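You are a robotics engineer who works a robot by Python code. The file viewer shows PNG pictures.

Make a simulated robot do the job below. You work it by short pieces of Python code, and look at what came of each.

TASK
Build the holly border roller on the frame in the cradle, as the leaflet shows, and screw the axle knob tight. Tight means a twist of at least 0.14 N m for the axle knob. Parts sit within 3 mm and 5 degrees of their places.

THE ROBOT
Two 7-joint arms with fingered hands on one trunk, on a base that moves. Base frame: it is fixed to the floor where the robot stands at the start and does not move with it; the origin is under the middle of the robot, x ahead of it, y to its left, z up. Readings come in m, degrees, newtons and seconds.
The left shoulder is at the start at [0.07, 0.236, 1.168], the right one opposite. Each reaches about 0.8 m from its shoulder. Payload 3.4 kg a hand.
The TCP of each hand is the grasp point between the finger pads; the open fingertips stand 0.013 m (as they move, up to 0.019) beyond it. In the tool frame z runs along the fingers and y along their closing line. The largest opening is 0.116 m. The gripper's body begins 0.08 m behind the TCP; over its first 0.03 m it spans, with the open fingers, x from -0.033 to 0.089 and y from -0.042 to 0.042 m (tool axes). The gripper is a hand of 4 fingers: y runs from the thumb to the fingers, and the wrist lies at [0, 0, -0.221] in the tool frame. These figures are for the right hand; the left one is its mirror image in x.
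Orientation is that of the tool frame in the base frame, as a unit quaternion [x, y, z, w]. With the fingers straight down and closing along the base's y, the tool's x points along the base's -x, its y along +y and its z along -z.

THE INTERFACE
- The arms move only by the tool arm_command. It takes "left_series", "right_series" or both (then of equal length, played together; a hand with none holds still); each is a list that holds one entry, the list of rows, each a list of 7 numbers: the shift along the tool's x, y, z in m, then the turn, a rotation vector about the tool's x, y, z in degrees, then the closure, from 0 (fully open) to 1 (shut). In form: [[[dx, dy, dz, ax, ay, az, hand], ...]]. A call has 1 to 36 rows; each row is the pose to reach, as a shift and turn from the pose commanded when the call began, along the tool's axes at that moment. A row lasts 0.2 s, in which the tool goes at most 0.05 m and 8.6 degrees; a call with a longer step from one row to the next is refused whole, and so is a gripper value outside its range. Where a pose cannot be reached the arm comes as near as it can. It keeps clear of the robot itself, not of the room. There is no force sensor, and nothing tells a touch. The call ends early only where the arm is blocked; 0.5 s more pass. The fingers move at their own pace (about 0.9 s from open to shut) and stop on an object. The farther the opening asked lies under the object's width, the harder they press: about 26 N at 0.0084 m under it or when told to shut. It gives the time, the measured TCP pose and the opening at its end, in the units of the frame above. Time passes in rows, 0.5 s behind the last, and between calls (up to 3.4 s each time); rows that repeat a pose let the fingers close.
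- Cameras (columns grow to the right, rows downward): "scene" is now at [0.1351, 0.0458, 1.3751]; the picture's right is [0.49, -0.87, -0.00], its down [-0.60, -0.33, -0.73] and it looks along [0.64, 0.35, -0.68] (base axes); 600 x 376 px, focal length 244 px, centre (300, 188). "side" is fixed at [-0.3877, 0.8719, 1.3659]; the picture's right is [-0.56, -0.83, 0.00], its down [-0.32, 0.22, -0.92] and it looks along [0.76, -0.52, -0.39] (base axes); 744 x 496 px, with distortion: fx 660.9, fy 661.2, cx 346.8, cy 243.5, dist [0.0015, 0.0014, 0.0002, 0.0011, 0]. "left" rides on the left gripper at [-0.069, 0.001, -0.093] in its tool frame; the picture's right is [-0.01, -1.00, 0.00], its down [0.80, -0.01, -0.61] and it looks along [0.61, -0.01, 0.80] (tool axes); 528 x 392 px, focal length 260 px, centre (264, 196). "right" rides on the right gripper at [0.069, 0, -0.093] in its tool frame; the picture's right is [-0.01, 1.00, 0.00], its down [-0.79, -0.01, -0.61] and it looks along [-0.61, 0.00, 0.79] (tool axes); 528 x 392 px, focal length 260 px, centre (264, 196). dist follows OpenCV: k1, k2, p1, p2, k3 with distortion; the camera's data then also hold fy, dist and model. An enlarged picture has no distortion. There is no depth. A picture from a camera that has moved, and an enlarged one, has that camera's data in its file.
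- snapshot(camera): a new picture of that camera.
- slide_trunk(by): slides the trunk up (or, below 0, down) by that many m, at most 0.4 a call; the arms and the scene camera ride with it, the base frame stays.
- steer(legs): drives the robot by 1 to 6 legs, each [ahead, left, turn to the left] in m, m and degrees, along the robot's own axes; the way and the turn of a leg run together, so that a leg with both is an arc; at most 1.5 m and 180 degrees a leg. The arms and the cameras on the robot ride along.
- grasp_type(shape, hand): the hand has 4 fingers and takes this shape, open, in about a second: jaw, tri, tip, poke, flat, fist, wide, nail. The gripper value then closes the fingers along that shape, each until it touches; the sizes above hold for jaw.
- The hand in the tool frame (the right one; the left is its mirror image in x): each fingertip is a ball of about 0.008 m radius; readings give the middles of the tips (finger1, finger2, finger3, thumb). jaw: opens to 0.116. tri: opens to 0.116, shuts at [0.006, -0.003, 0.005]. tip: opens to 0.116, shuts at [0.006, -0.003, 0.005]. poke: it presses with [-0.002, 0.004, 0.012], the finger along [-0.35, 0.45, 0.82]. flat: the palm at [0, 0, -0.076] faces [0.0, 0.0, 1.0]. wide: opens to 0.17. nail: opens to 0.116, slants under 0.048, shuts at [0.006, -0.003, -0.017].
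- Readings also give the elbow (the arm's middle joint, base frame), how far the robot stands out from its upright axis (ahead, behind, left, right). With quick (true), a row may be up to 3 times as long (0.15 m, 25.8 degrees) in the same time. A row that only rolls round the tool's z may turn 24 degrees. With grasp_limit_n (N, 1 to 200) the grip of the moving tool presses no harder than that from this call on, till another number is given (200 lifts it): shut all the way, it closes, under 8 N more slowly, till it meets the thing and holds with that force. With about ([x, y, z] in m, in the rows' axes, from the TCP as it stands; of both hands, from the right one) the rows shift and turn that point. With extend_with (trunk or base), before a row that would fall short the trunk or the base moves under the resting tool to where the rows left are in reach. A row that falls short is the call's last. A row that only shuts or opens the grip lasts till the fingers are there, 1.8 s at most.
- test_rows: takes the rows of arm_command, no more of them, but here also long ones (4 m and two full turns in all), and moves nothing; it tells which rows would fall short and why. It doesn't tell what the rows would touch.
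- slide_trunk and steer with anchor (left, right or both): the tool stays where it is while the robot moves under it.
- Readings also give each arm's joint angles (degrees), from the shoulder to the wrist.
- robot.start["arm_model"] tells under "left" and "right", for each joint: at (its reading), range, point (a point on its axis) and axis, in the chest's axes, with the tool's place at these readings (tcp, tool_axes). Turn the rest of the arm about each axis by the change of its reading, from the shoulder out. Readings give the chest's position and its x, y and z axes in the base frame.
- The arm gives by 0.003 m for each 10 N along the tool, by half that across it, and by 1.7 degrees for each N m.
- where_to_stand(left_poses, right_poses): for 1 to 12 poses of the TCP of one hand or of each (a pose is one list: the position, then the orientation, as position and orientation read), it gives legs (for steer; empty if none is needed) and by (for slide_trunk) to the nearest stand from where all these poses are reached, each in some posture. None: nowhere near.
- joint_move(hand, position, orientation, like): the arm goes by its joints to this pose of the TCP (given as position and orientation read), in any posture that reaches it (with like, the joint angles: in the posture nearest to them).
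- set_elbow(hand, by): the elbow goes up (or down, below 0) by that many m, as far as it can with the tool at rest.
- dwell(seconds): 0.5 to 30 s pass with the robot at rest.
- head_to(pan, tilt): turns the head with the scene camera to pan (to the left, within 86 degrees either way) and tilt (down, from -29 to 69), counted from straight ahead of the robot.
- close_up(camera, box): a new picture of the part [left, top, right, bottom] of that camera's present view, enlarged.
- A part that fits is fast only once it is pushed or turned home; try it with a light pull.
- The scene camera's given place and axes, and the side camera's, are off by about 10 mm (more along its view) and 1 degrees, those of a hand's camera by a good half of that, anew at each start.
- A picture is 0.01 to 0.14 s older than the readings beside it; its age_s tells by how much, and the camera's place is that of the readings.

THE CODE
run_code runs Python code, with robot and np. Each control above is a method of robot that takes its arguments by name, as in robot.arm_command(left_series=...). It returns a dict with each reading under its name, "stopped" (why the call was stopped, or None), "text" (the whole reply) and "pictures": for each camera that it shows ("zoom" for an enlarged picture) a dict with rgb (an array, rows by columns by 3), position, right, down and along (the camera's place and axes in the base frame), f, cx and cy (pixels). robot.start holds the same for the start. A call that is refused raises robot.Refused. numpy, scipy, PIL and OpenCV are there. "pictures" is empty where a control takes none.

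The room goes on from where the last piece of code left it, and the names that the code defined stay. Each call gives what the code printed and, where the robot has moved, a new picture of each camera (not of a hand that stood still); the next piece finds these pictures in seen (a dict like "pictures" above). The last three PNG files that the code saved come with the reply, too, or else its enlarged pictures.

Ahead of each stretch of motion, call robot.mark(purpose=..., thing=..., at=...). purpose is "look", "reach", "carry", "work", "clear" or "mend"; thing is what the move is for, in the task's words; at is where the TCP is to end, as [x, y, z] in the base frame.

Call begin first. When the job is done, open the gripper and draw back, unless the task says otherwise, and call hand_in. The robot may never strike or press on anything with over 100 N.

Request:
begin()

```text
The code runs in /workdir/runs/start0.
t: 0.0
left_position: [0.4234, 0.2091, 1.1344]
left_orientation: [0.0, 1.0, 0.0, -0.001]
left_grip_width: 0.1159
left_shape: jaw
left_fingertips: [[-0.019, 0.0652, 0.0049], [0.0193, 0.0661, 0.0057], [0.0187, -0.0658, 0.0045], [-0.0192, -0.0663, 0.0055]]
left_joint angles: [102.7, 50.1, -71.0, 104.5, -73.7, 115.2, -30.5]
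left_elbow: [0.2589, 0.427, 1.2223]
right_position: [0.3622, -0.1936, 1.1387]
right_orientation: [0.0, 1.0, 0.0, -0.002]
right_grip_width: 0.1157
right_shape: jaw
right_fingertips: [[0.0192, 0.0659, 0.005], [-0.0188, 0.0658, 0.0044], [-0.0186, -0.0656, 0.0056], [0.0193, -0.0662, 0.005]]
right_joint angles: [-6.3, 145.6, 31.1, 117.2, -33.3, 78.3, 130.6]
right_elbow: [0.1198, -0.3769, 1.3975]
trunk travel left (down, up): [-0.675, 0.265]
robot x, y, heading: [-0.0006, -0.0016, 0.0]
stands out: [0.519, 0.263, 0.5, 0.452]
chest position: [0.0028, -0.0003, 1.1687]
chest axes: [[1.0, 0.0, -0.0022], [0.0, 1.0, -0.0002], [0.0022, 0.0002, 1.0]]
head pan, tilt: [29.0, 43.0]
at 0 s; pictures: scene, right, left, side
```

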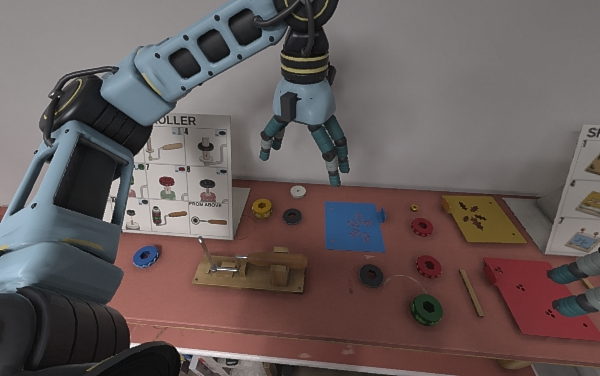

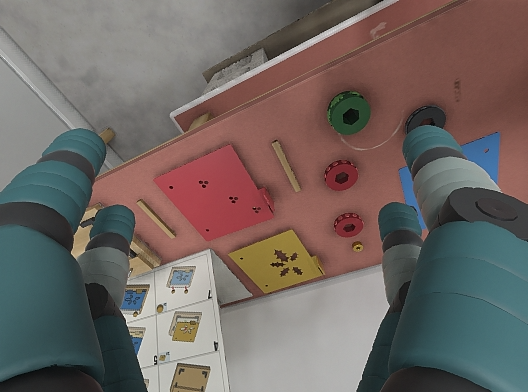

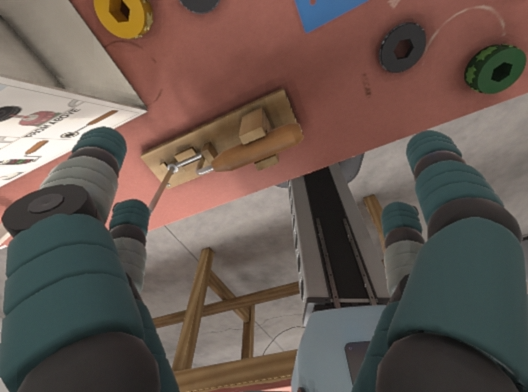

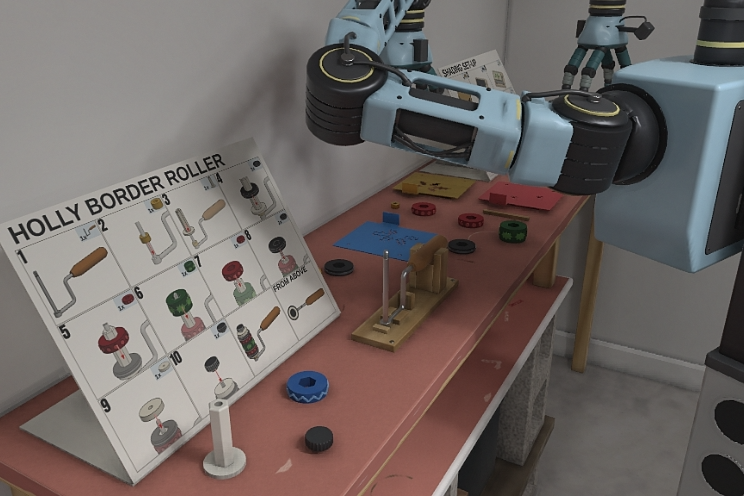

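```python
from PIL import Image
import cv2
def save(p,name):
    Image.fromarray(p['rgb'].astype(np.uint8)).save(name)
def cu(cam,box,name=None):
    r=robot.close_up(camera=cam,box=box)
    p=r['pictures']['zoom']
    if name: save(p,name)
    return p
p=cu('side',[0,130,350,490],'a.png'); print(p['rgb'].shape,{k:v for k,v in p.items() if k!='rgb'})
p=cu('side',[0,190,180,370],'b.png')
p=cu('side',[130,150,310,330],'c.png')
print(robot.start.keys())
print(robot.start['arm_model'])
```

```text
(500, 744, 3) {'position': array([-0.3877,  0.8719,  1.3659]), 'right': array([-0.5604, -0.8282,  0.    ]), 'down': array([-0.3212,  0.2173, -0.9217]), 'along': array([ 0.7634, -0.5165, -0.3878]), 'f': 918.6, 'cx': 555.1, 'cy': 157.8, 'age_s': 0.093}
dict_keys(['stopped', 'text', 't', 'left_position', 'left_orientation', 'left_grip_width', 'left_shape', 'left_fingertips', 'left_joint angles', 'left_elbow', 'right_position', 'right_orientation', 'right_grip_width', 'right_shape', 'right_fingertips', 'right_joint angles', 'right_elbow', 'trunk travel left (down, up)', 'robot x, y, heading', 'stands out', 'chest position', 'chest axes', 'head pan, tilt', 'pictures', 'arm_model'])
{'left': {'at': [102.65, 50.05, -70.99, 104.49, -73.67, 115.18, -30.46], 'range': [[-66.0, 170.0], [-23.0, 147.0], [-147.0, 147.0], [2.0, 144.0], [-164.0, 164.0], [-115.0, 115.0], [-172.0, 172.0]], 'point': [[0.0674, 0.169, 0.0003], [0.0674, 0.2359, 0.0003], [0.1188, 0.2988, 0.0119], [0.2569, 0.4281, 0.0529], [0.3233, 0.3693, 0.1017], [0.4178, 0.2084, 0.1898], [0.418, 0.2084, 0.1348]], 'axis': [[0.0, -1.0, -0.0002], [-0.2211, -0.0002, 0.9752], [-0.6262, -0.7666, -0.1421], [0.4526, -0.209, -0.8669], [-0.458, 0.7797, -0.427], [0.8615, 0.5077, 0.003], [-0.0035, -0.0001, 1.0]], 'slides': [False, False, False, False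, False, False, False], 'tcp': [0.4186, 0.2085, -0.0316], 'tool_axes': [[-1.0, -0.0009, -0.0035], [-0.0009, 1.0, 0.0001], [0.0035, 0.0001, -1.0]]}, 'right': {'at': [-6.31, 145.58, 31.1, 117.22, -33.3, 78.34, 130.58], 'range': [[-66.0, 170.0], [-23.0, 147.0], [-147.0, 147.0], [2.0, 144.0], [-164.0, 164.0], [-115.0, 115.0], [-172.0, 172.0]], 'point': [[0.0674, -0.1694, 0.0002], [0.0674, -0.2363, 0.0002], [0.0747, -0.2827, 0.0675], [0.117, -0.3787, 0.2301], [0.2032, -0.3256, 0.2343], [0.3568, -0.1941, 0.1933], [0.357, -0.194, 0.1383]], 'axis': [[0.0, -1.0, -0.0002], [-0.9942, 0.0, 0.1077], [0.0888, -0.5654, 0.82], [-0.4614, 0.7062, 0.537], [0.7443, 0.6375, -0.1989], [-0.6507, 0.7593, -0.0013], [0.0033, 0.0011, -1.0]], 'slides': [False, False, False, False, False, False, False], 'tcp': [0.3575, -0.1938, -0.0281], 'tool_axes': [[-1.0, -0.0002, -0.0033], [-0.0002, 1.0, 0.0011], [0.0033, 0.0011, -1.0]]}}
at 0 s; pictures: a.png, b.png, c.png
```

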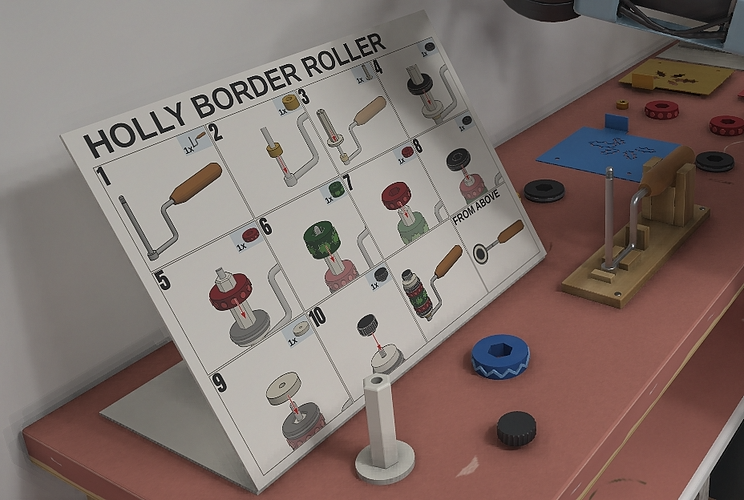

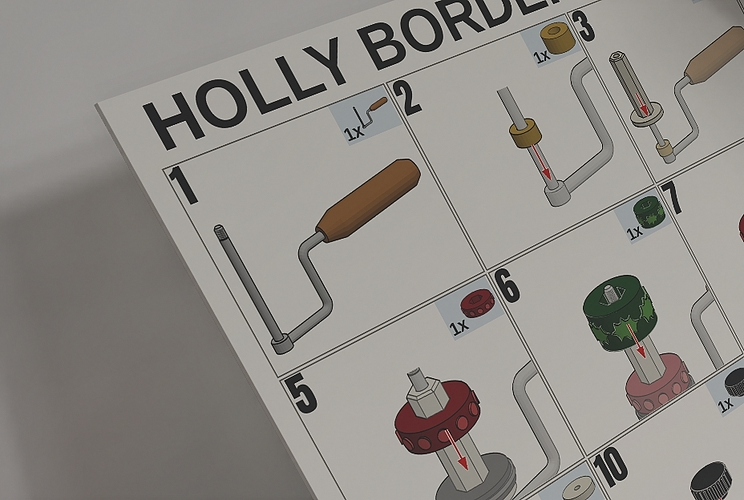

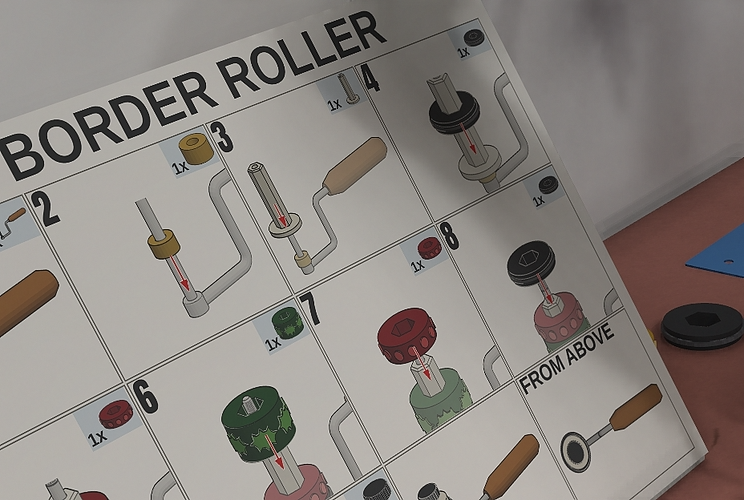

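```python
p=cu('side',[90,350,230,470],'a.png')
p=cu('side',[190,280,340,400],'b.png')
p=cu('side',[190,350,360,490],'c.png')
```

```text
at 0 s; pictures: a.png, b.png, c.png
```

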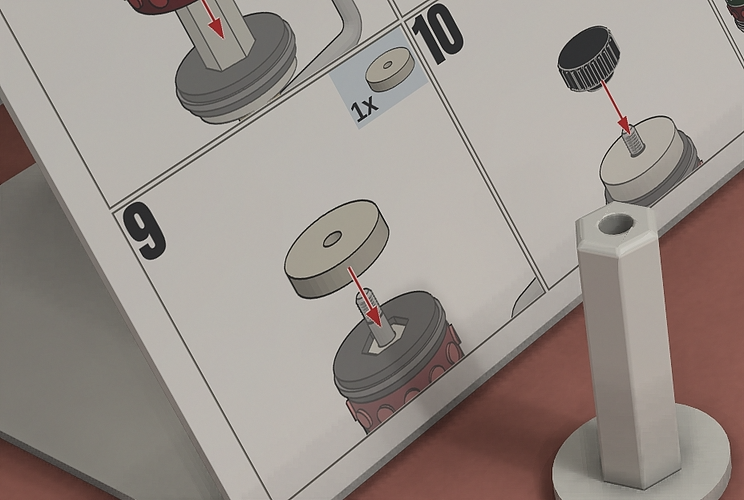

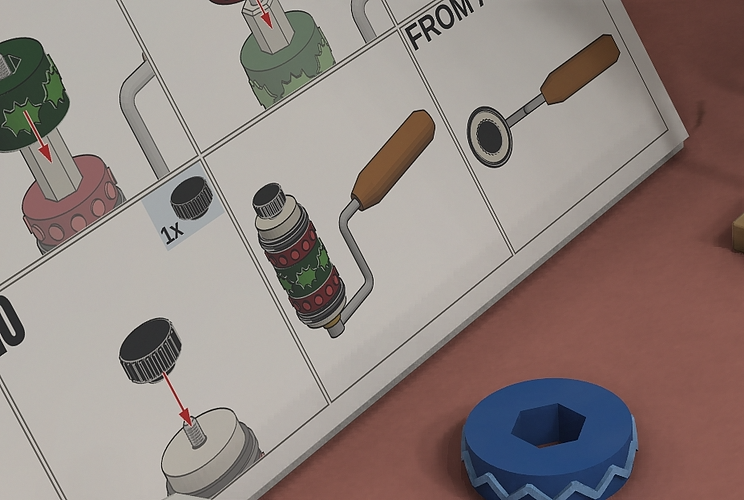

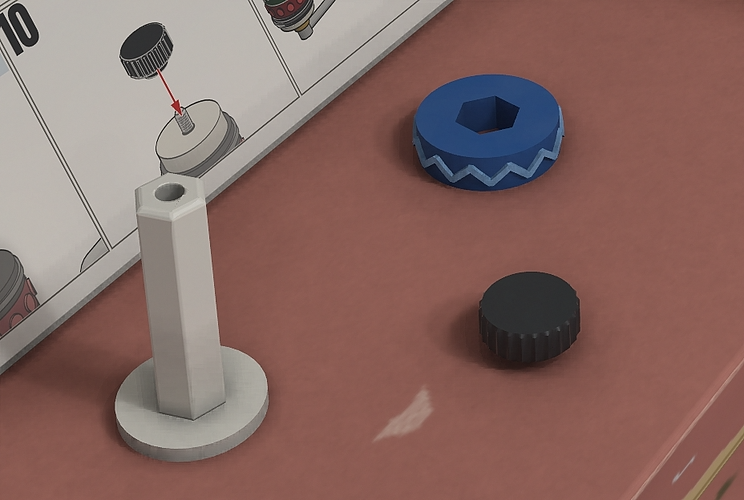

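```python
p=cu('side',[310,220,490,360],'a.png')
p=cu('side',[380,170,560,260],'b.png')
p=cu('scene',[180,170,340,300],'c.png')
```

```text
at 0 s; pictures: a.png, b.png, c.png
```

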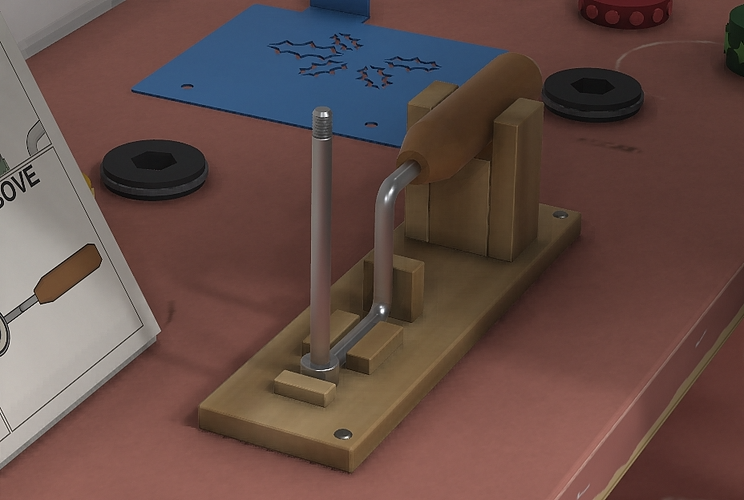

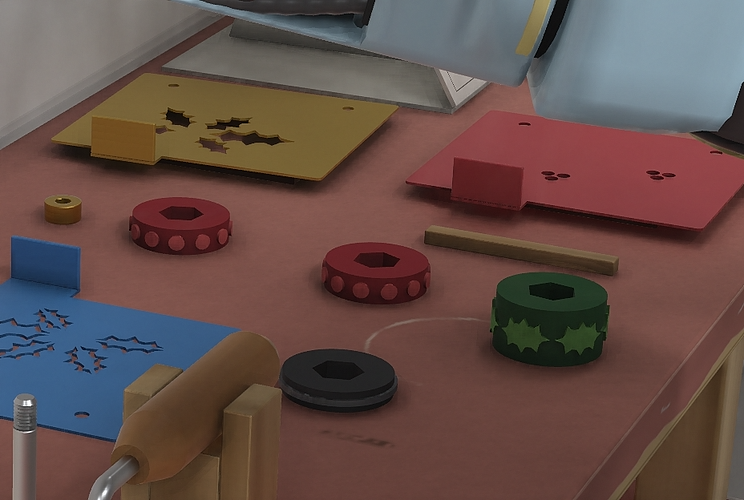

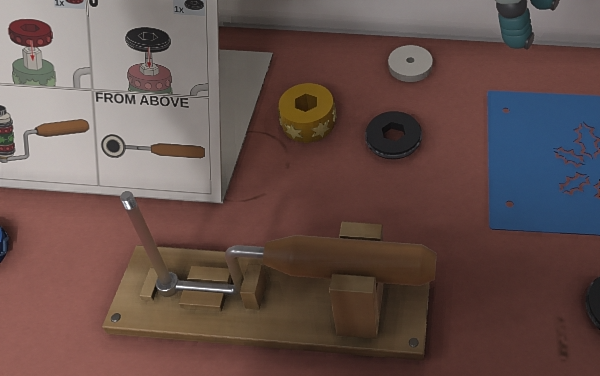

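```python
from scipy.spatial.transform import Rotation as Rot
np.set_printoptions(precision=4,suppress=True,linewidth=150)
S0=robot.start
for c,p in S0['pictures'].items():
    print(c,{k:v for k,v in p.items() if k!='rgb'})
def ray(p,u,v):
    fy=p.get('fy',p['f'])
    d=np.array(p['along'])+np.array(p['right'])*(u-p['cx'])/p['f']+np.array(p['down'])*(v-p['cy'])/fy
    return np.array(p['position'],float),d/np.linalg.norm(d)
def onz(p,u,v,z):
    o,d=ray(p,u,v); return o+d*(z-o[2])/d[2]
def proj(p,X):
    q=np.asarray(X,float)-p['position']; fy=p.get('fy',p['f'])
    z=q@p['along']
    return np.stack([p['cx']+p['f']*(q@p['right'])/z,p['cy']+fy*(q@p['down'])/z],-1)
def tri(rays):
    A=np.zeros((3,3));b=np.zeros(3)
    for o,d in rays:
        M=np.eye(3)-np.outer(d,d);A+=M;b+=M@o
    X=np.linalg.solve(A,b)
    return X,[round(float(np.linalg.norm(np.cross(X-o,d))),4) for o,d in rays]
P=S0['pictures']
obs={'green':dict(scene=(426,305),side=(513,225),right=(351,115),left=(500,71)),
'black1':dict(scene=(371,274),side=(461,243),left=(403,48)),
'red1':dict(scene=(429,264),side=(471,217),right=(341,177)),
'red2':dict(scene=(422,225),side=(424,206),right=(349,227)),
'spacer':dict(scene=(415,207),side=(395,204),right=(358,247)),
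'black2':dict(scene=(292,214),side=(339,264)),
'axtop':dict(scene=(200,238),side=(386,251)),
'axbot':dict(scene=(213,268),side=(385,319),left=(170,168)),
'blue':dict(scene=(146,254),side=(308,381)),
}
for k,o in obs.items():
    print(k,tri([ray(P[c],*uv) for c,uv in o.items()]))
p=cu('scene',[340,190,490,340],'a.png')
p=cu('left',[90,60,330,240],'b.png')
p=cu('right',[290,70,470,270],'c.png')
```

```text
scene {'position': array([0.1351, 0.0458, 1.3751]), 'right': array([ 0.4855, -0.8742, -0.0009]), 'down': array([-0.5981, -0.3314, -0.7297]), 'along': array([ 0.6376,  0.3548, -0.6837]), 'f': 244.5, 'cx': 300.0, 'cy': 188.0, 'age_s': 0.042}
right {'position': array([ 0.2939, -0.1931,  1.232 ]), 'right': array([0.0077, 1.    , 0.0011]), 'down': array([ 0.7961, -0.0069,  0.6051]), 'along': array([ 0.6051, -0.0038, -0.7962]), 'f': 259.9, 'cx': 264.0, 'cy': 196.0, 'age_s': 0.051}
left {'position': array([0.4921, 0.21  , 1.2269]), 'right': array([ 0.0103, -1.    ,  0.0007]), 'down': array([-0.7946, -0.0078,  0.6071]), 'along': array([-0.6071, -0.0067, -0.7946]), 'f': 259.9, 'cx': 264.0, 'cy': 196.0, 'age_s': 0.04}
side {'position': array([-0.3877,  0.8719,  1.3659]), 'right': array([-0.5604, -0.8282,  0.    ]), 'down': array([-0.3212,  0.2173, -0.9217]), 'along': array([ 0.7634, -0.5165, -0.3878]), 'f': 660.9, 'cx': 346.8, 'cy': 243.5, 'fy': 661.2, 'dist': array([0.0015, 0.0014, 0.0002, 0.0011, 0.    ]), 'model': 'radial', 'age_s': 0.093}
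green (array([ 0.4227, -0.074 ,  0.8915]), [0.0052, 0.0088, 0.0052, 0.0033])
black1 (array([0.4448, 0.0416, 0.8753]), [0.0079, 0.0068, 0.0027])
red1 (array([ 0.5278, -0.0673,  0.8788]), [0.0059, 0.0089, 0.0032])
red2 (array([ 0.6399, -0.0342,  0.8767]), [0.0076, 0.0084, 0.0008])
spacer (array([ 0.7033, -0.0044,  0.8698]), [0.0089, 0.0081, 0.0021])
black2 (array([0.5088, 0.279 , 0.871 ]), [0.0037, 0.0037])
axtop (array([0.2848, 0.3461, 0.9927]), [0.0047, 0.0047])
axbot (array([0.2828, 0.348 , 0.8851]), [0.0064, 0.0039, 0.0033])
blue (array([0.2327, 0.5121, 0.8726]), [0.0004, 0.0004])
at 0 s; pictures: a.png, b.png, c.png
```

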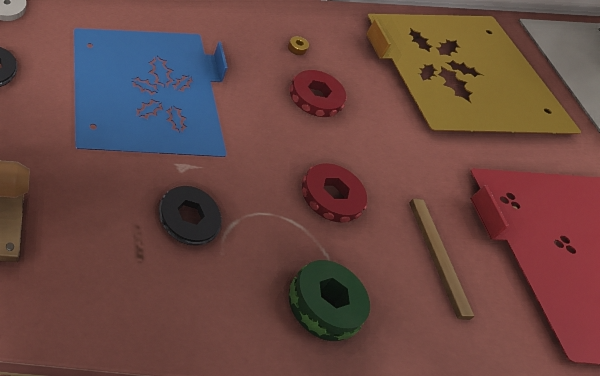

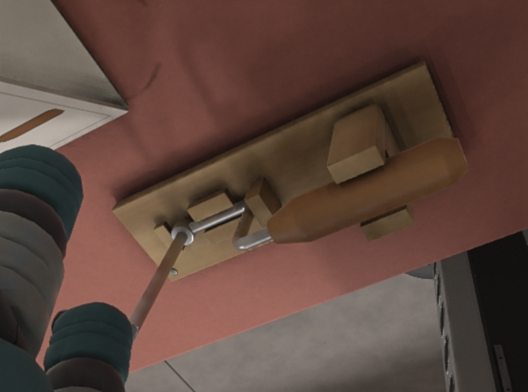

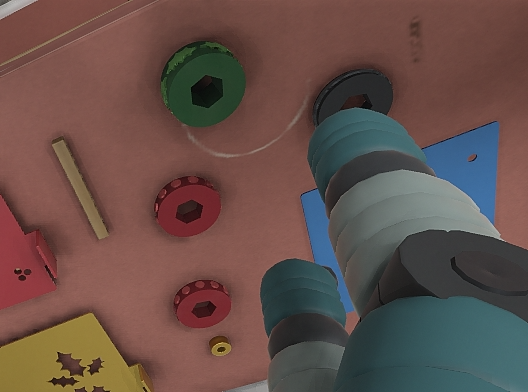

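```python
import pickle,time
SZ={'scene':(600,376),'side':(744,496),'left':(528,392),'right':(528,392)}
def cuc(cam,u,v,zoom=6):
    W,H=SZ[cam];w=W/zoom;h=H/zoom
    l=int(round(min(max(u-w/2,0),W-w)));t=int(round(min(max(v-h/2,0),H-h)))
    p=cu(cam,[l,t,min(W,l+int(round(w))),min(H,t+int(round(h)))]);p['cam']=cam
    return p
def full(cam,n=3):
    # mosaic of n x n enlargements as one pinhole picture
    W,H=SZ[cam];tiles=[]
    for j in range(n):
        for i in range(n):
            tiles.append(cu(cam,[int(i*W/n),int(j*H/n),int(np.ceil((i+1)*W/n)),int(np.ceil((j+1)*H/n))]))
    return tiles
Z={}
for k,o in obs.items():
    for c,uv in o.items():
        Z[(0,k,c)]=cuc(c,*uv)
extra={'washer':dict(scene=(298,190)),'yellow':dict(scene=(262,207),left=(124,15)),'knob':dict(side=(319,438)),'core':dict(side=(223,437)),
'scrA':dict(scene=(197,281),side=(393,345),left=(170,189)),'scrB':dict(scene=(300,289),side=(449,281),left=(300,130)),
'ltips':dict(scene=(268,145)),'ltips2':dict(scene=(338,165)),'rtips':dict(scene=(570,290),side=(590,75)),
'bluest':dict(scene=(335,225),side=(375,245),left=(330,15),right=(470,150)),'redst':dict(scene=(520,290),side=(520,195),right=(210,195)),'yelst':dict(scene=(490,220),side=(430,185),right=(275,262))}
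for k,o in extra.items():
    for c,uv in o.items():
        Z[(0,k,c)]=cuc(c,*uv)
def mosaic(ps,name,cols=2,labels=None):
    h=max(p['rgb'].shape[0] for p in ps);w=max(p['rgb'].shape[1] for p in ps)
    rows=(len(ps)+cols-1)//cols
    M=np.zeros((rows*h,cols*w,3),np.uint8)
    for i,p in enumerate(ps):
        a=p['rgb'];M[(i//cols)*h:(i//cols)*h+a.shape[0],(i%cols)*w:(i%cols)*w+a.shape[1]]=a
    Image.fromarray(M).save(name);return w,h
print(mosaic([Z[(0,'spacer','side')],Z[(0,'axtop','side')],Z[(0,'knob','side')],Z[(0,'core','side')]],'a.png'))
print(mosaic([Z[(0,'washer','scene')],Z[(0,'spacer','scene')],Z[(0,'ltips','scene')],Z[(0,'ltips2','scene')]],'b.png'))
print(mosaic([Z[(0,'black2','side')],Z[(0,'black1','side')],Z[(0,'green','side')],Z[(0,'rtips','side')]],'c.png'))
for k in [(0,'spacer','side'),(0,'axtop','side'),(0,'knob','side'),(0,'core','side'),(0,'washer','scene')]:
    print(k,[Z[k][q] for q in('f','cx','cy')])
```

```text
(744, 500)
(600, 376)
(744, 500)
(0, 'spacer', 'side') [3969.3, 82.6, 484.2]
(0, 'axtop', 'side') [3966.6, 136.8, 202.0]
(0, 'knob', 'side') [3963.8, 538.9, -918.6]
(0, 'core', 'side') [3961.1, 1114.4, -912.1]
(0, 'washer', 'scene') [1459.3, 311.9, 173.1]
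at 0 s; pictures: a.png, b.png, c.png
```

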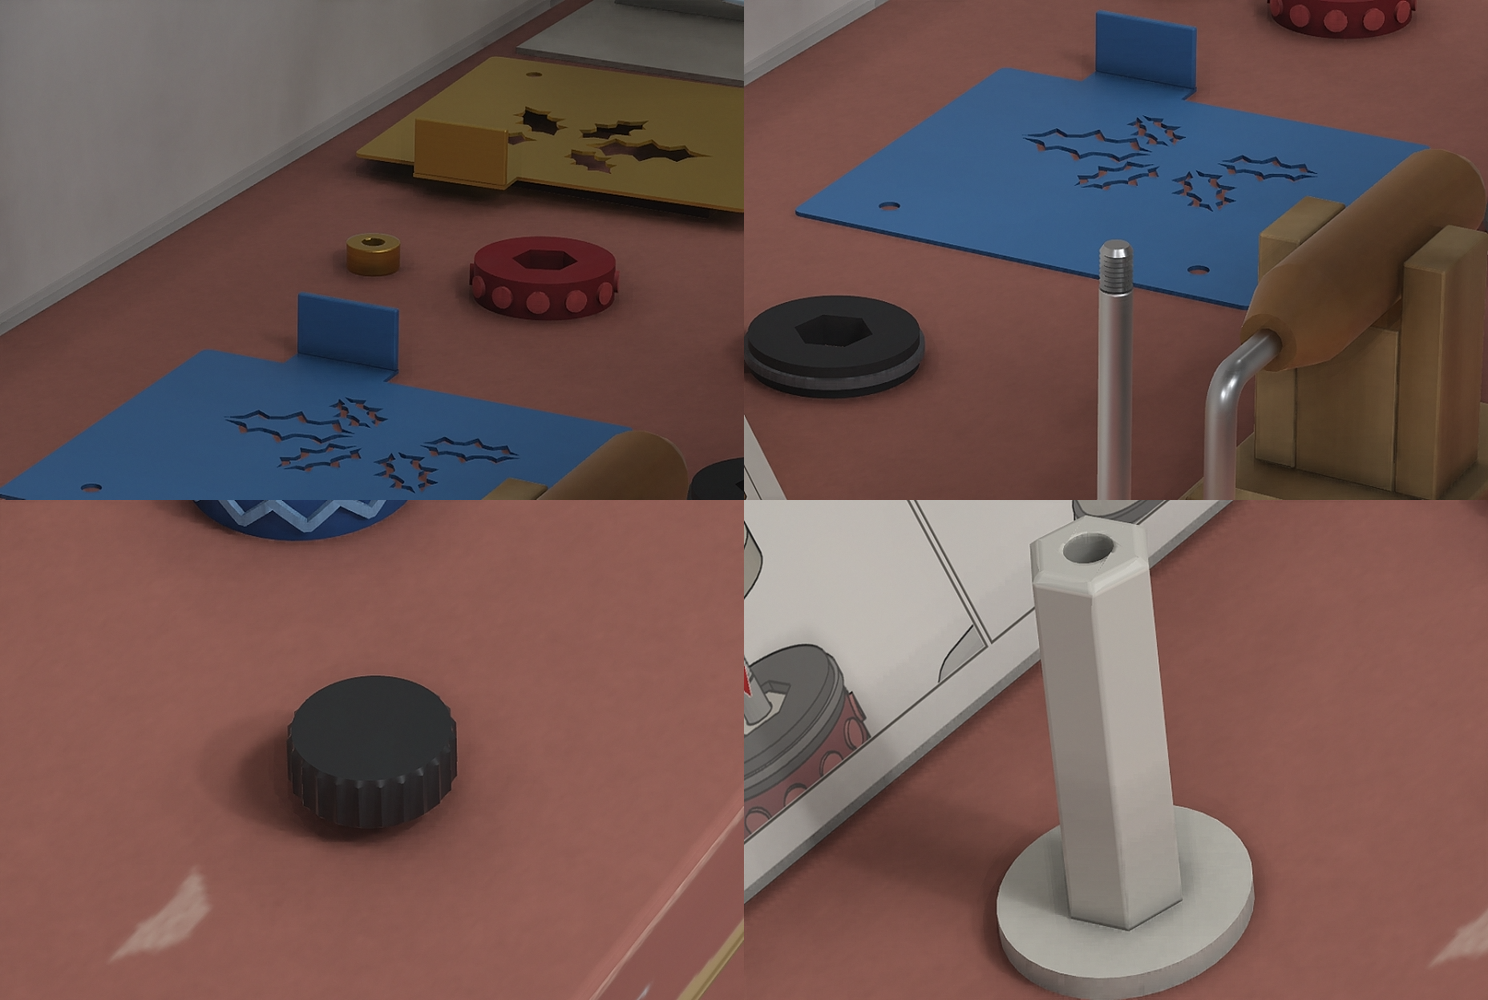

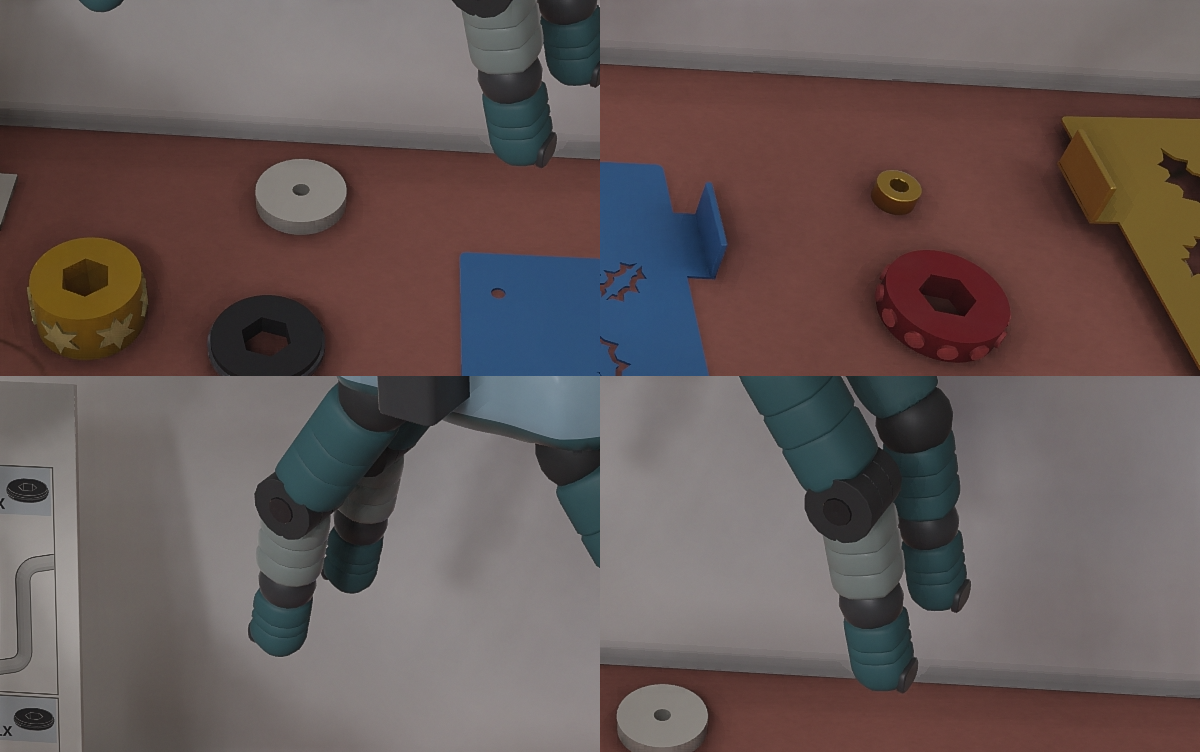

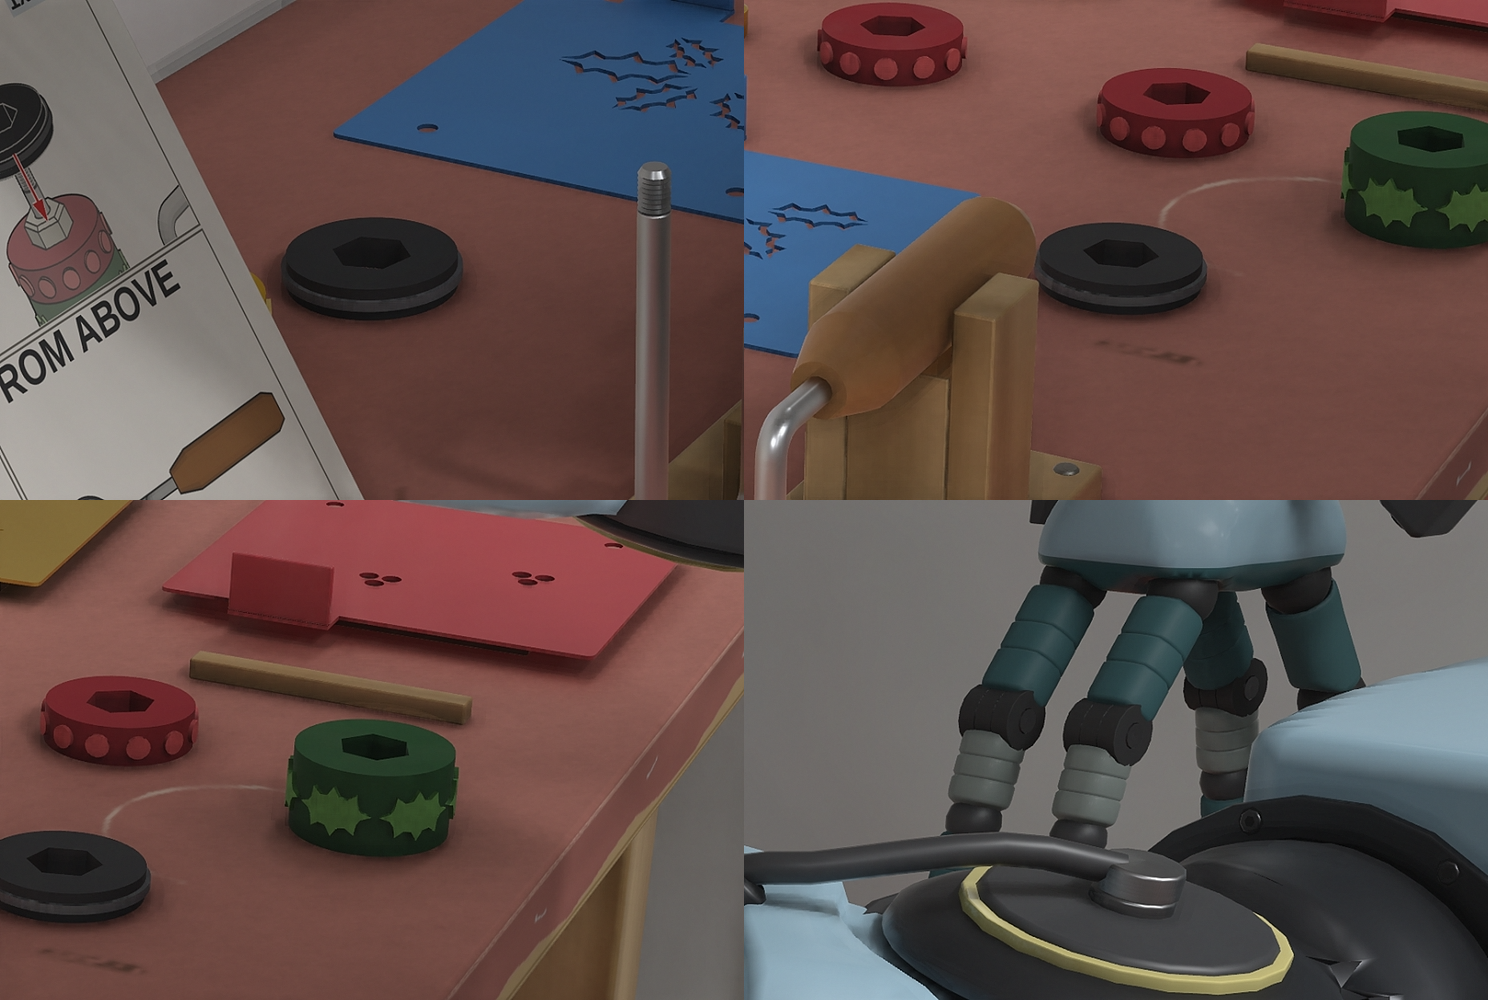

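```python
print(mosaic([Z[(0,k,'scene')] for k in ['green','black1','red1','axtop','scrB','bluest']],'a.png'))
print(mosaic([Z[(0,k,'left')] for k in ['green','black1','axbot','yellow','bluest','scrB']],'b.png'))
print(mosaic([Z[(0,k,'right')] for k in ['green','red1','red2','bluest','redst','yelst']],'c.png'))
```

```text
(600, 376)
(528, 392)
(528, 392)
at 0 s; pictures: a.png, b.png, c.png
```

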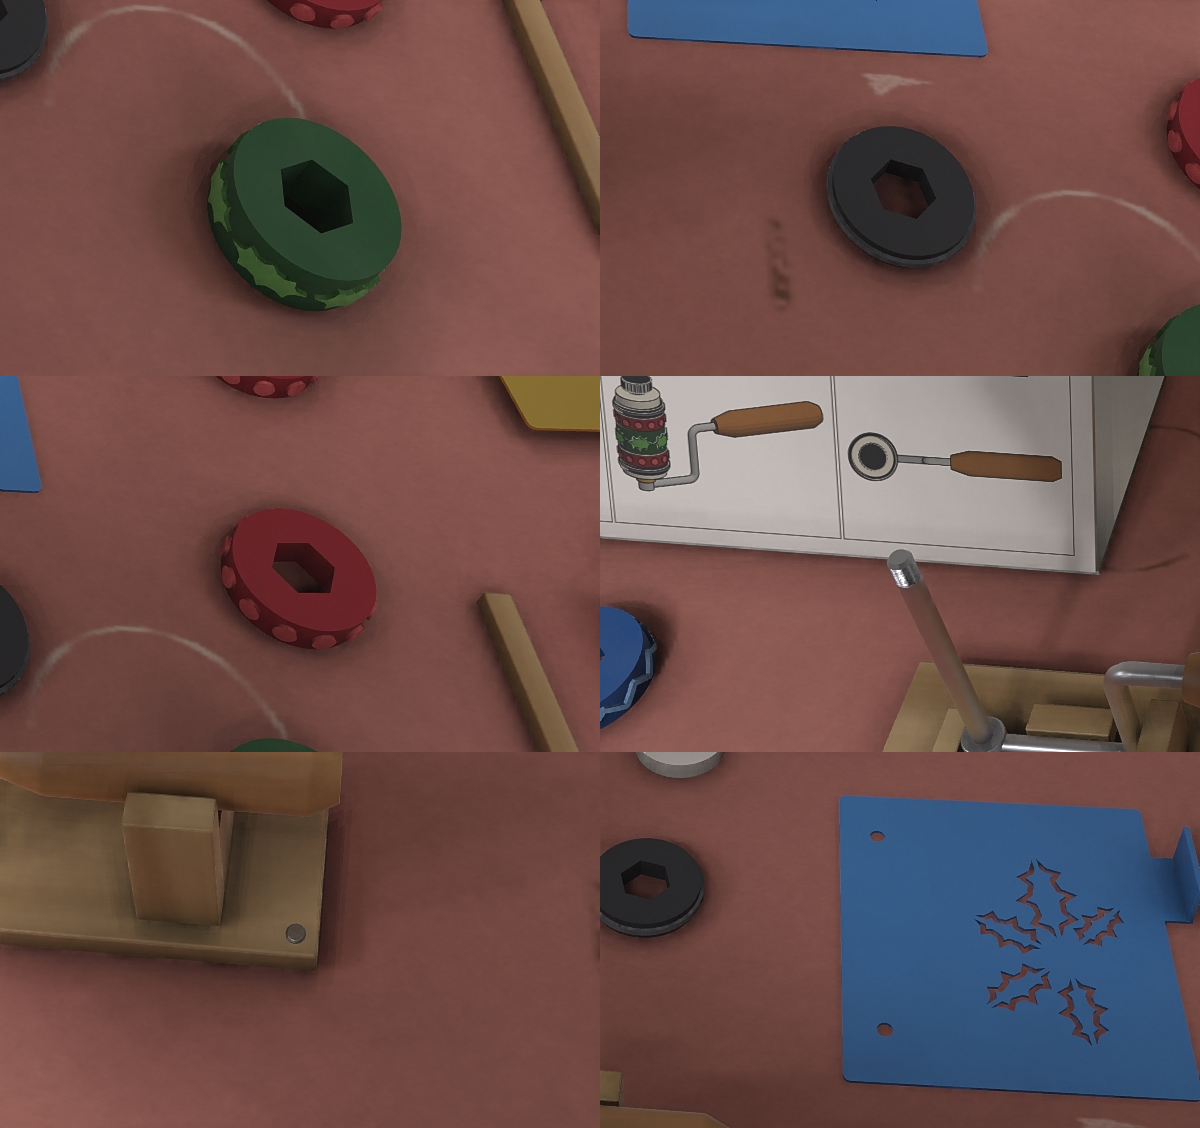

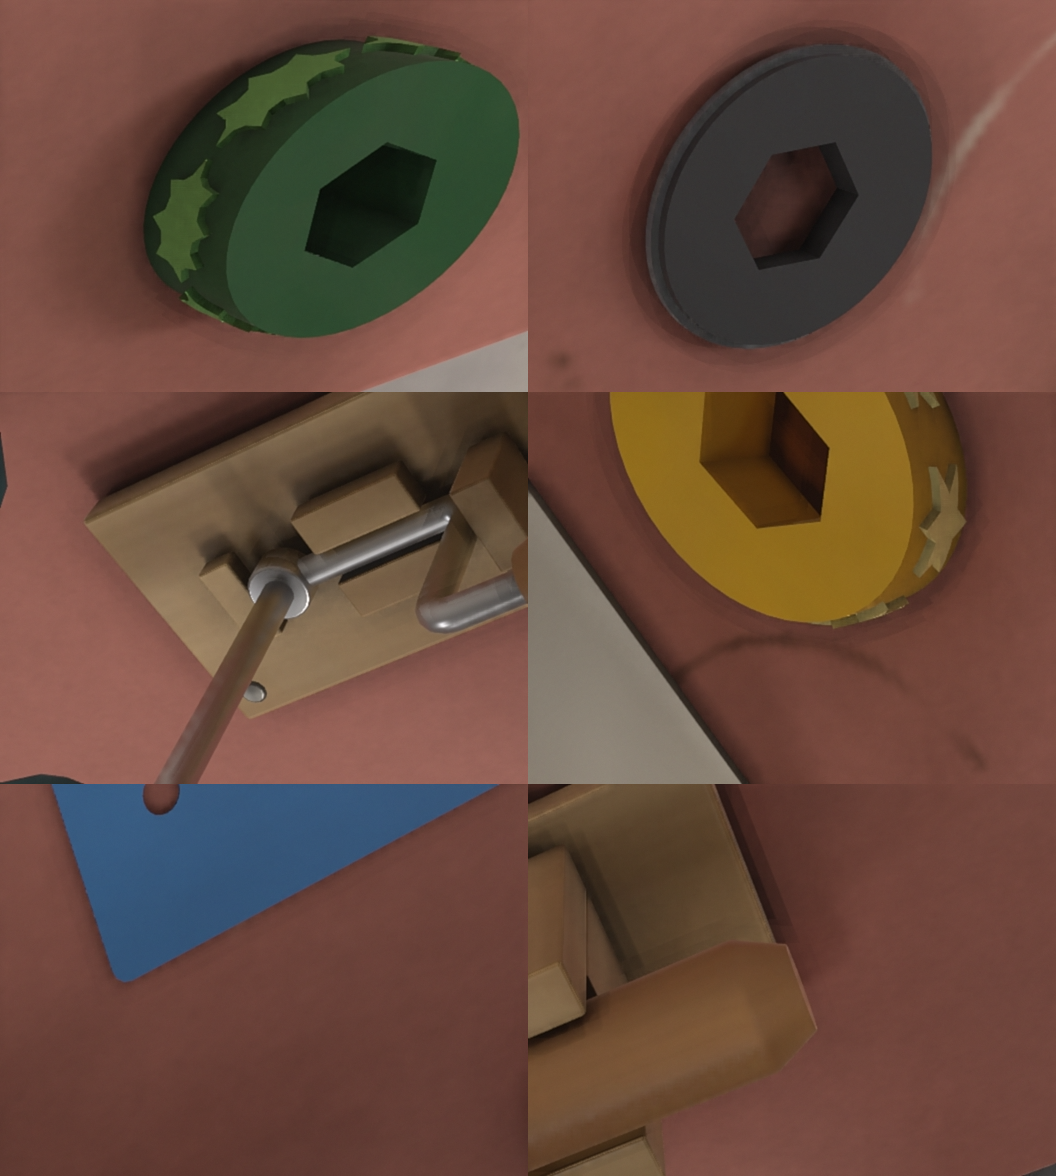

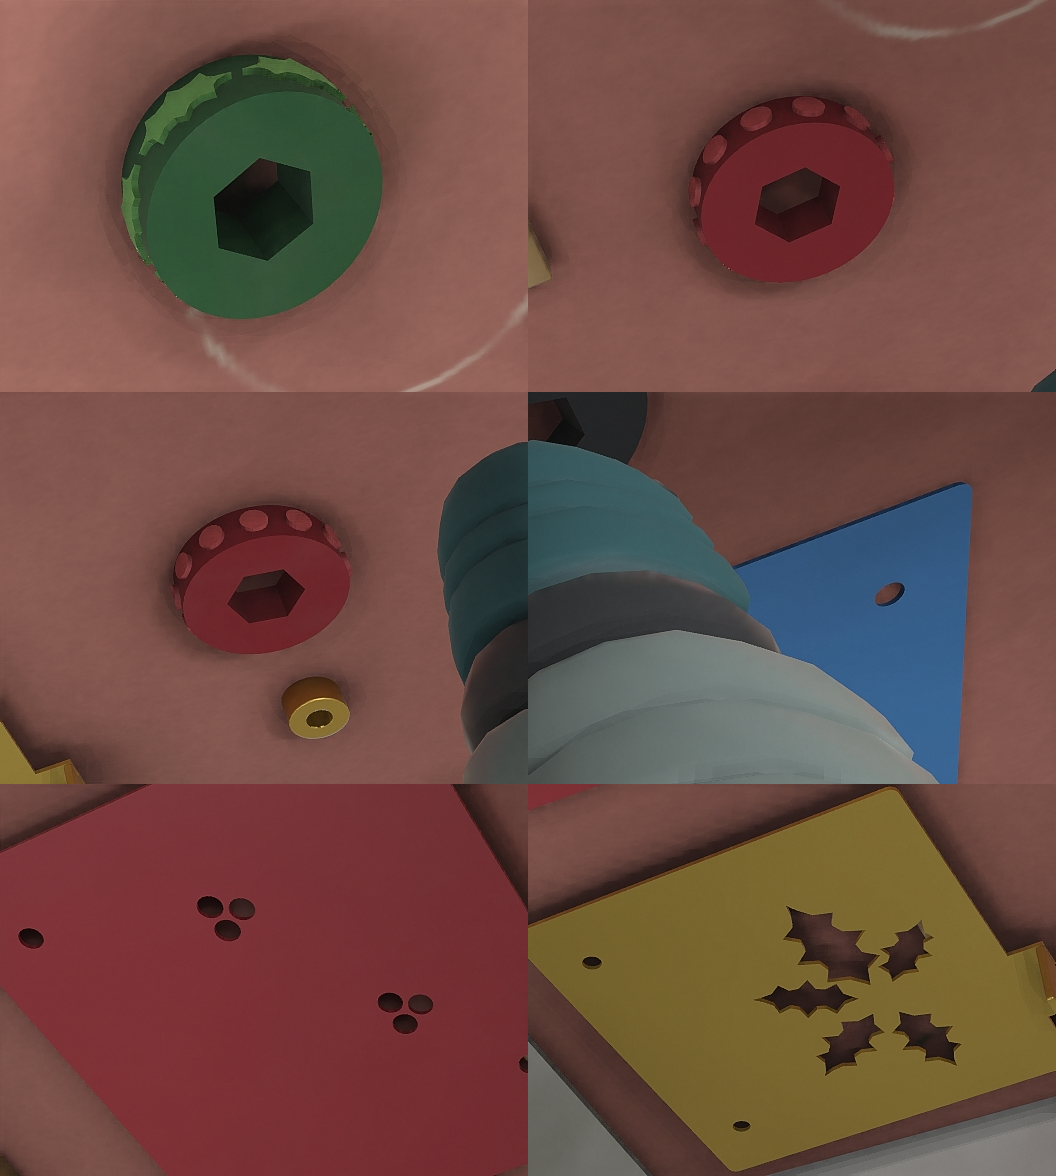

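```python
from scipy.optimize import least_squares
from scipy.ndimage import map_coordinates,gaussian_filter
CAL={c:np.zeros(6) for c in SZ}   # camera-frame shift (m), rotvec (rad)
def cpose(p,cal=None):
    d=(cal or CAL)[p['cam']]
    R=np.stack([p['right'],p['down'],p['along']],1)
    if '_R' not in p:
        U,_,Vt=np.linalg.svd(R);p['_R']=U@Vt
    R=p['_R']
    return np.array(p['position'])+R@d[:3],R@Rot.from_rotvec(d[3:]).as_matrix()
def cproj(p,X,cal=None):
    o,R=cpose(p,cal);q=(np.asarray(X,float)-o)@R
    return np.stack([p['cx']+p['f']*q[...,0]/q[...,2],p['cy']+p.get('fy',p['f'])*q[...,1]/q[...,2]],-1)
def cray(p,u,v):
    o,R=cpose(p);d=R@np.array([(u-p['cx'])/p['f'],(v-p['cy'])/p.get('fy',p['f']),1]);return o,d/np.linalg.norm(d)
def conz(p,u,v,z):
    o,d=cray(p,u,v);return o+d*(z-o[2])/d[2]
def circ(X,r,n=60,a0=0,a1=360,R=None):
    t=np.radians(np.linspace(a0,a1,n,endpoint=(a1-a0<360)))
    Pn=np.stack([np.cos(t),np.sin(t),0*t],1);T=np.stack([-np.sin(t),np.cos(t),0*t],1)
    if R is not None: Pn=Pn@R.T;T=T@R.T
    return np.asarray(X)+r*Pn,T
def hexa(X,rc,ang,n=8,R=None,m=0.15):
    Ps=[];Ts=[]
    for k in range(6):
        a=np.radians(ang+60*k);b=a+np.pi/3
        A=rc*np.array([np.cos(a),np.sin(a),0]);B=rc*np.array([np.cos(b),np.sin(b),0])
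        s=np.linspace(m,1-m,n)[:,None];Ps.append(A+(B-A)*s);Ts.append(np.tile((B-A)/rc,(n,1)))
    Ps=np.vstack(Ps);Ts=np.vstack(Ts)
    if R is not None: Ps=Ps@R.T;Ts=Ts@R.T
    return np.asarray(X)+Ps,Ts
def smooth(p):
    if '_s' not in p: p['_s']=gaussian_filter(np.sqrt(p['rgb'].astype(np.float32)+4)*16,(0.9,0.9,0))
    return p['_s']
def edges(p,Pw,Tw,win,thr=1.5):
    uv=cproj(p,Pw);t=cproj(p,Pw+1e-4*Tw)-uv;t/=np.linalg.norm(t,axis=1)[:,None]+1e-12;n=np.stack([t[:,1],-t[:,0]],1)
    s=np.arange(-win-1,win+1.01,0.25);im=smooth(p);H,W=im.shape[:2]
    prof=0
    for k in(-1.5,0,1.5):
        Q=uv[:,None,:]+n[:,None,:]*s[None,:,None]+k*t[:,None,:]-0.5
        prof=prof+np.stack([map_coordinates(im[...,c],[Q[...,1],Q[...,0]],order=1,mode='nearest') for c in range(3)],-1)/3
    g=np.linalg.norm(prof[:,4:]-prof[:,:-4],axis=2);ss=s[2:-2]
    j=np.argmax(g*np.exp(-0.5*(ss/(win*0.9))**2),1);i=np.arange(len(j))
    for _ in range(3):
        jl=np.clip(j-1,0,len(ss)-1);jr=np.clip(j+1,0,len(ss)-1);j=np.where(g[i,jl]>g[i,j],jl,np.where(g[i,jr]>g[i,j],jr,j))
    ok=(g[i,j]>thr)&(j>0)&(j<len(ss)-1)&(uv[:,0]>3)&(uv[:,0]<W-3)&(uv[:,1]>3)&(uv[:,1]<H-3)
    return uv+n*ss[j][:,None],n,ok
def fit(ps,model,x0,sig=None,wins=(8,5,3,2),thr=1.5):
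    # model(x,p)->(P,T); sig: prior sigma per parameter
    x0=np.array(x0,float);x=x0.copy();sig=np.array(sig,float)
    for w in wins:
        E=[edges(p,*model(x,p),w,thr) for p in ps]
        def res(y):
            xx=x0+y*sig
            r=[((cproj(p,model(xx,p)[0])-e)*n).sum(1)[ok] for p,(e,n,ok) in zip(ps,E)]
            return np.concatenate(r+[y*0.7])
        s=least_squares(res,(x-x0)/sig,loss='cauchy',f_scale=max(0.6,w/4),diff_step=None)
        x=x0+s.x*sig
    r=s.fun[:-len(x)]
    return x,(round(float(np.median(abs(r))),2) if len(r) else None,int((abs(r)<1).sum()),sum(len(e[2]) for e in E))
def overlay(p,Ps,crop=None,k=1,col=(0,255,255)):
    a=np.ascontiguousarray((255*(p['rgb']/255.)**0.7).astype(np.uint8))
    if k!=1:a=cv2.resize(a,None,fx=k,fy=k,interpolation=cv2.INTER_CUBIC)
    uv=cproj(p,Ps)*k
    for u,v in uv:
        if 0<=u<a.shape[1]-1 and 0<=v<a.shape[0]-1:
            a[int(v),int(u)]=col
            if k>1 or True: a[int(v):int(v)+2,int(u):int(u)+2]=col
    if crop:
        c=uv.mean(0).astype(int);a=np.pad(a,((crop,crop),(crop,crop),(0,0)));c=np.clip(c,0,[a.shape[1]-2*crop,a.shape[0]-2*crop]);a=a[c[1]:c[1]+2*crop,c[0]:c[0]+2*crop]
    return {'rgb':a}
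def cat(*L): return np.vstack([l[0] for l in L]),np.vstack([l[1] for l in L])
picks=[('green',(0,'green','scene'),317,196),('black1',(0,'black1','scene'),303,189),('red1',(0,'red1','scene'),303.5,192),('axtop',(0,'axtop','scene'),300,182),('scrB',(0,'scrB','scene'),296,181),
('blueA',(0,'bluest','scene'),277,84),('blueB',(0,'bluest','scene'),285,277),('black2',(0,'black2','scene'),None,None),('washer',(0,'washer','scene'),301,190),('yellow',(0,'washer','scene'),86,277),('black2',(0,'washer','scene'),267,336),
('spacer',(0,'spacer','scene'),299,185),('red2',(0,'spacer','scene'),347,295),
('green',(0,'green','left'),371,205),('black1',(0,'black1','left'),269,206),('collar',(0,'axbot','left'),279,198),('scrA',(0,'axbot','left'),254,300),('blueB',(0,'bluest','left'),161,11),('yellow',(0,'yellow','left'),237,63),
('green',(0,'green','right'),264,209),('red1',(0,'red1','right'),269,204.5),('red2',(0,'red2','right'),266.5,204),('spacer',(0,'red2','right'),319.5,326),('blueB',(0,'bluest','right'),362,202),('yelA',(0,'yelst','right'),213,342),
('spacer',(0,'spacer','side'),373,241.5),('red2',(0,'spacer','side'),544,259.5),('yelA',(0,'spacer','side'),533,74),('axtop',(0,'axtop','side'),371,243),('blueA',(0,'axtop','side'),145,205.5),('blueB',(0,'axtop','side'),454,269.5),
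('black2',(0,'black2','side'),373,252),('black1',(0,'black1','side'),377,254),('red1',(0,'black1','side'),432,94),('scrB',(0,'black1','side'),322,468),('green',(0,'green','side'),375,246)]
OBS=[dict(lm=a,p=Z[k],uv=np.array([u,v],float),s=1.2,ep=0) for a,k,u,v in picks if u is not None]
def toolT(r,h):
    return np.array(r[h+'_position'],float),Rot.from_quat(r[h+'_orientation']).as_matrix()
pl,Rl=toolT(S0,'left')
tipsL=[pl+Rl@np.array(t) for t in [[-0.019,0.066,0.005],[0.019,0.066,0.005],[0.019,-0.066,0.005],[-0.019,-0.066,0.005]]]
for k in ['ltips','ltips2']: print(cproj(Z[(0,k,'scene')],np.array(tipsL)))
KNOWN=[(tipsL[1],Z[(0,'ltips','scene')],(281,254),4),(tipsL[0],Z[(0,'ltips','scene')],(351,192),4),(tipsL[2],Z[(0,'ltips2','scene')],(280,288),4),(tipsL[3],Z[(0,'ltips2','scene')],(338,210),4)]
LM={}
PRI={'scene':[.006,.006,.012,.01,.01,.01],'side':[.006,.006,.012,.01,.01,.01],'left':[.003,.003,.006,.006,.006,.006],'right':[.003,.003,.006,.006,.006,.006]}
def BA(verbose=True):
    names=sorted({o['lm'] for o in OBS if sum(q['lm']==o['lm'] for q in OBS)>1})
    for n in names:
        if n not in LM: LM[n]=tri([cray(o['p'],*o['uv']) for o in OBS if o['lm']==n])[0]
    cams=list(SZ);O=[o for o in OBS if o['lm'] in names]
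    def un(x): return {c:x[6*i:6*i+6] for i,c in enumerate(cams)},{n:x[24+3*i:27+3*i] for i,n in enumerate(names)}
    def res(x):
        cal,lm=un(x)
        r=[(cproj(o['p'],lm[o['lm']],cal)-o['uv'])/o['s'] for o in O]
        r+=[(cproj(p,X,cal)-uv)/s for X,p,uv,s in KNOWN]
        r+=[cal[c]/PRI[c] for c in cams]
        return np.concatenate(r)
    x=np.concatenate([CAL[c] for c in cams]+[LM[n] for n in names])
    s=least_squares(res,x,x_scale=0.001,loss='soft_l1',f_scale=2)
    cal,lm=un(s.x);CAL.update(cal);LM.update(lm)
    sd=np.sqrt(np.diag(np.linalg.inv(s.jac.T@s.jac)));sc,sl=un(sd)
    if verbose:
        for c in cams: print(c,cal[c][:3]*1000,np.degrees(cal[c][3:]),'sd',sc[c][:3]*1000)
        for n in names: print(n,lm[n],(sl[n]*1000).round(1),[(o['p']['cam'][:2],(cproj(o['p'],lm[n])-o['uv']).round(1).tolist()) for o in O if o['lm']==n])
        print([(cproj(p,X)-uv).round(1) for X,p,uv,s in KNOWN])
BA()
```

```text
[[323.7236 178.0457]
 [250.1322 241.4187]
 [670.0067 386.9422]
 [726.6624 307.2531]]
[[ -94.0764   58.6457]
 [-167.6678  122.0187]
 [ 252.2067  267.5422]
 [ 308.8624  187.8531]]
scene [-6.3294 -5.9405 -3.5082] [-0.2118 -0.1661 -0.7064] sd [2.0447 2.1554 2.5018]
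side [ 2.806   5.7656 -0.7   ] [-0.0092  0.0878  0.8406] sd [4.4241 4.5145 7.235 ]
left [-0.6002  0.7312  0.6248] [-0.0585 -0.1174  0.123 ] sd [1.8371 2.4939 1.7742]
right [ 1.404  -0.1138  5.6562] [0.282  0.0979 0.064 ] sd [2.423  1.9903 3.0867]
axtop [0.2782 0.3506 0.9932] [1.8 2.1 2.4] [('sc', [-0.0, -0.5]), ('si', [0.3, 0.2])]
black1 [0.4422 0.0411 0.8695] [2.4 1.6 3.2] [('sc', [0.7, 0.1]), ('le', [-0.1, 0.2]), ('si', [-0.5, 0.0])]
black2 [0.5017 0.2818 0.8695] [2.6 2.1 3.3] [('sc', [0.0, 0.6]), ('si', [-0.3, -0.3])]
blueA [0.5863 0.2039 0.8612] [3.1 1.9 3.5] [('sc', [-0.0, -0.3]), ('si', [0.1, 0.1])]
blueB [0.4872 0.1554 0.8613] [2.5 1.6 3.3] [('sc', [-0.2, 0.3]), ('le', [0.1, -0.2]), ('ri', [0.1, -0.0]), ('si', [0.1, -0.1])]
green [ 0.4217 -0.0759  0.8883] [2.4 1.9 3.3] [('sc', [-0.1, 0.2]), ('le', [0.1, -0.0]), ('ri', [0.2, 0.4]), ('si', [0.4, 0.2])]
red1 [ 0.5279 -0.0663  0.8737] [2.9 2.  3.5] [('sc', [-0.3, -0.3]), ('ri', [-0.2, -0.2]), ('si', [0.0, -0.2])]
red2 [ 0.6393 -0.033   0.8741] [3.6 2.  3.7] [('sc', [-0.0, -0.3]), ('ri', [-0.1, -0.2]), ('si', [0.0, -0.1])]
scrB [0.3345 0.1646 0.8721] [2.  1.5 3.1] [('sc', [0.0, 0.2]), ('si', [-0.1, -0.1])]
spacer [ 0.7004 -0.0024  0.8702] [4.1 2.1 3.8] [('sc', [0.1, -0.1]), ('ri', [0.0, 0.0]), ('si', [0.0, 0.1])]
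yelA [ 0.8279 -0.1888  0.8698] [5.9 3.3 4.5] [('ri', [-0.0, -0.0]), ('si', [-0.0, -0.0])]
yellow [0.4786 0.3645 0.8865] [2.6 2.6 3.5] [('sc', [-0.0, -0.0]), ('le', [0.0, -0.0])]
[array([-0.7,  1.5]), array([1.8, 0.2]), array([-0.3,  0.1]), array([-2.4, -1.7])]
at 0 s; pictures: none, as the robot has not moved
```

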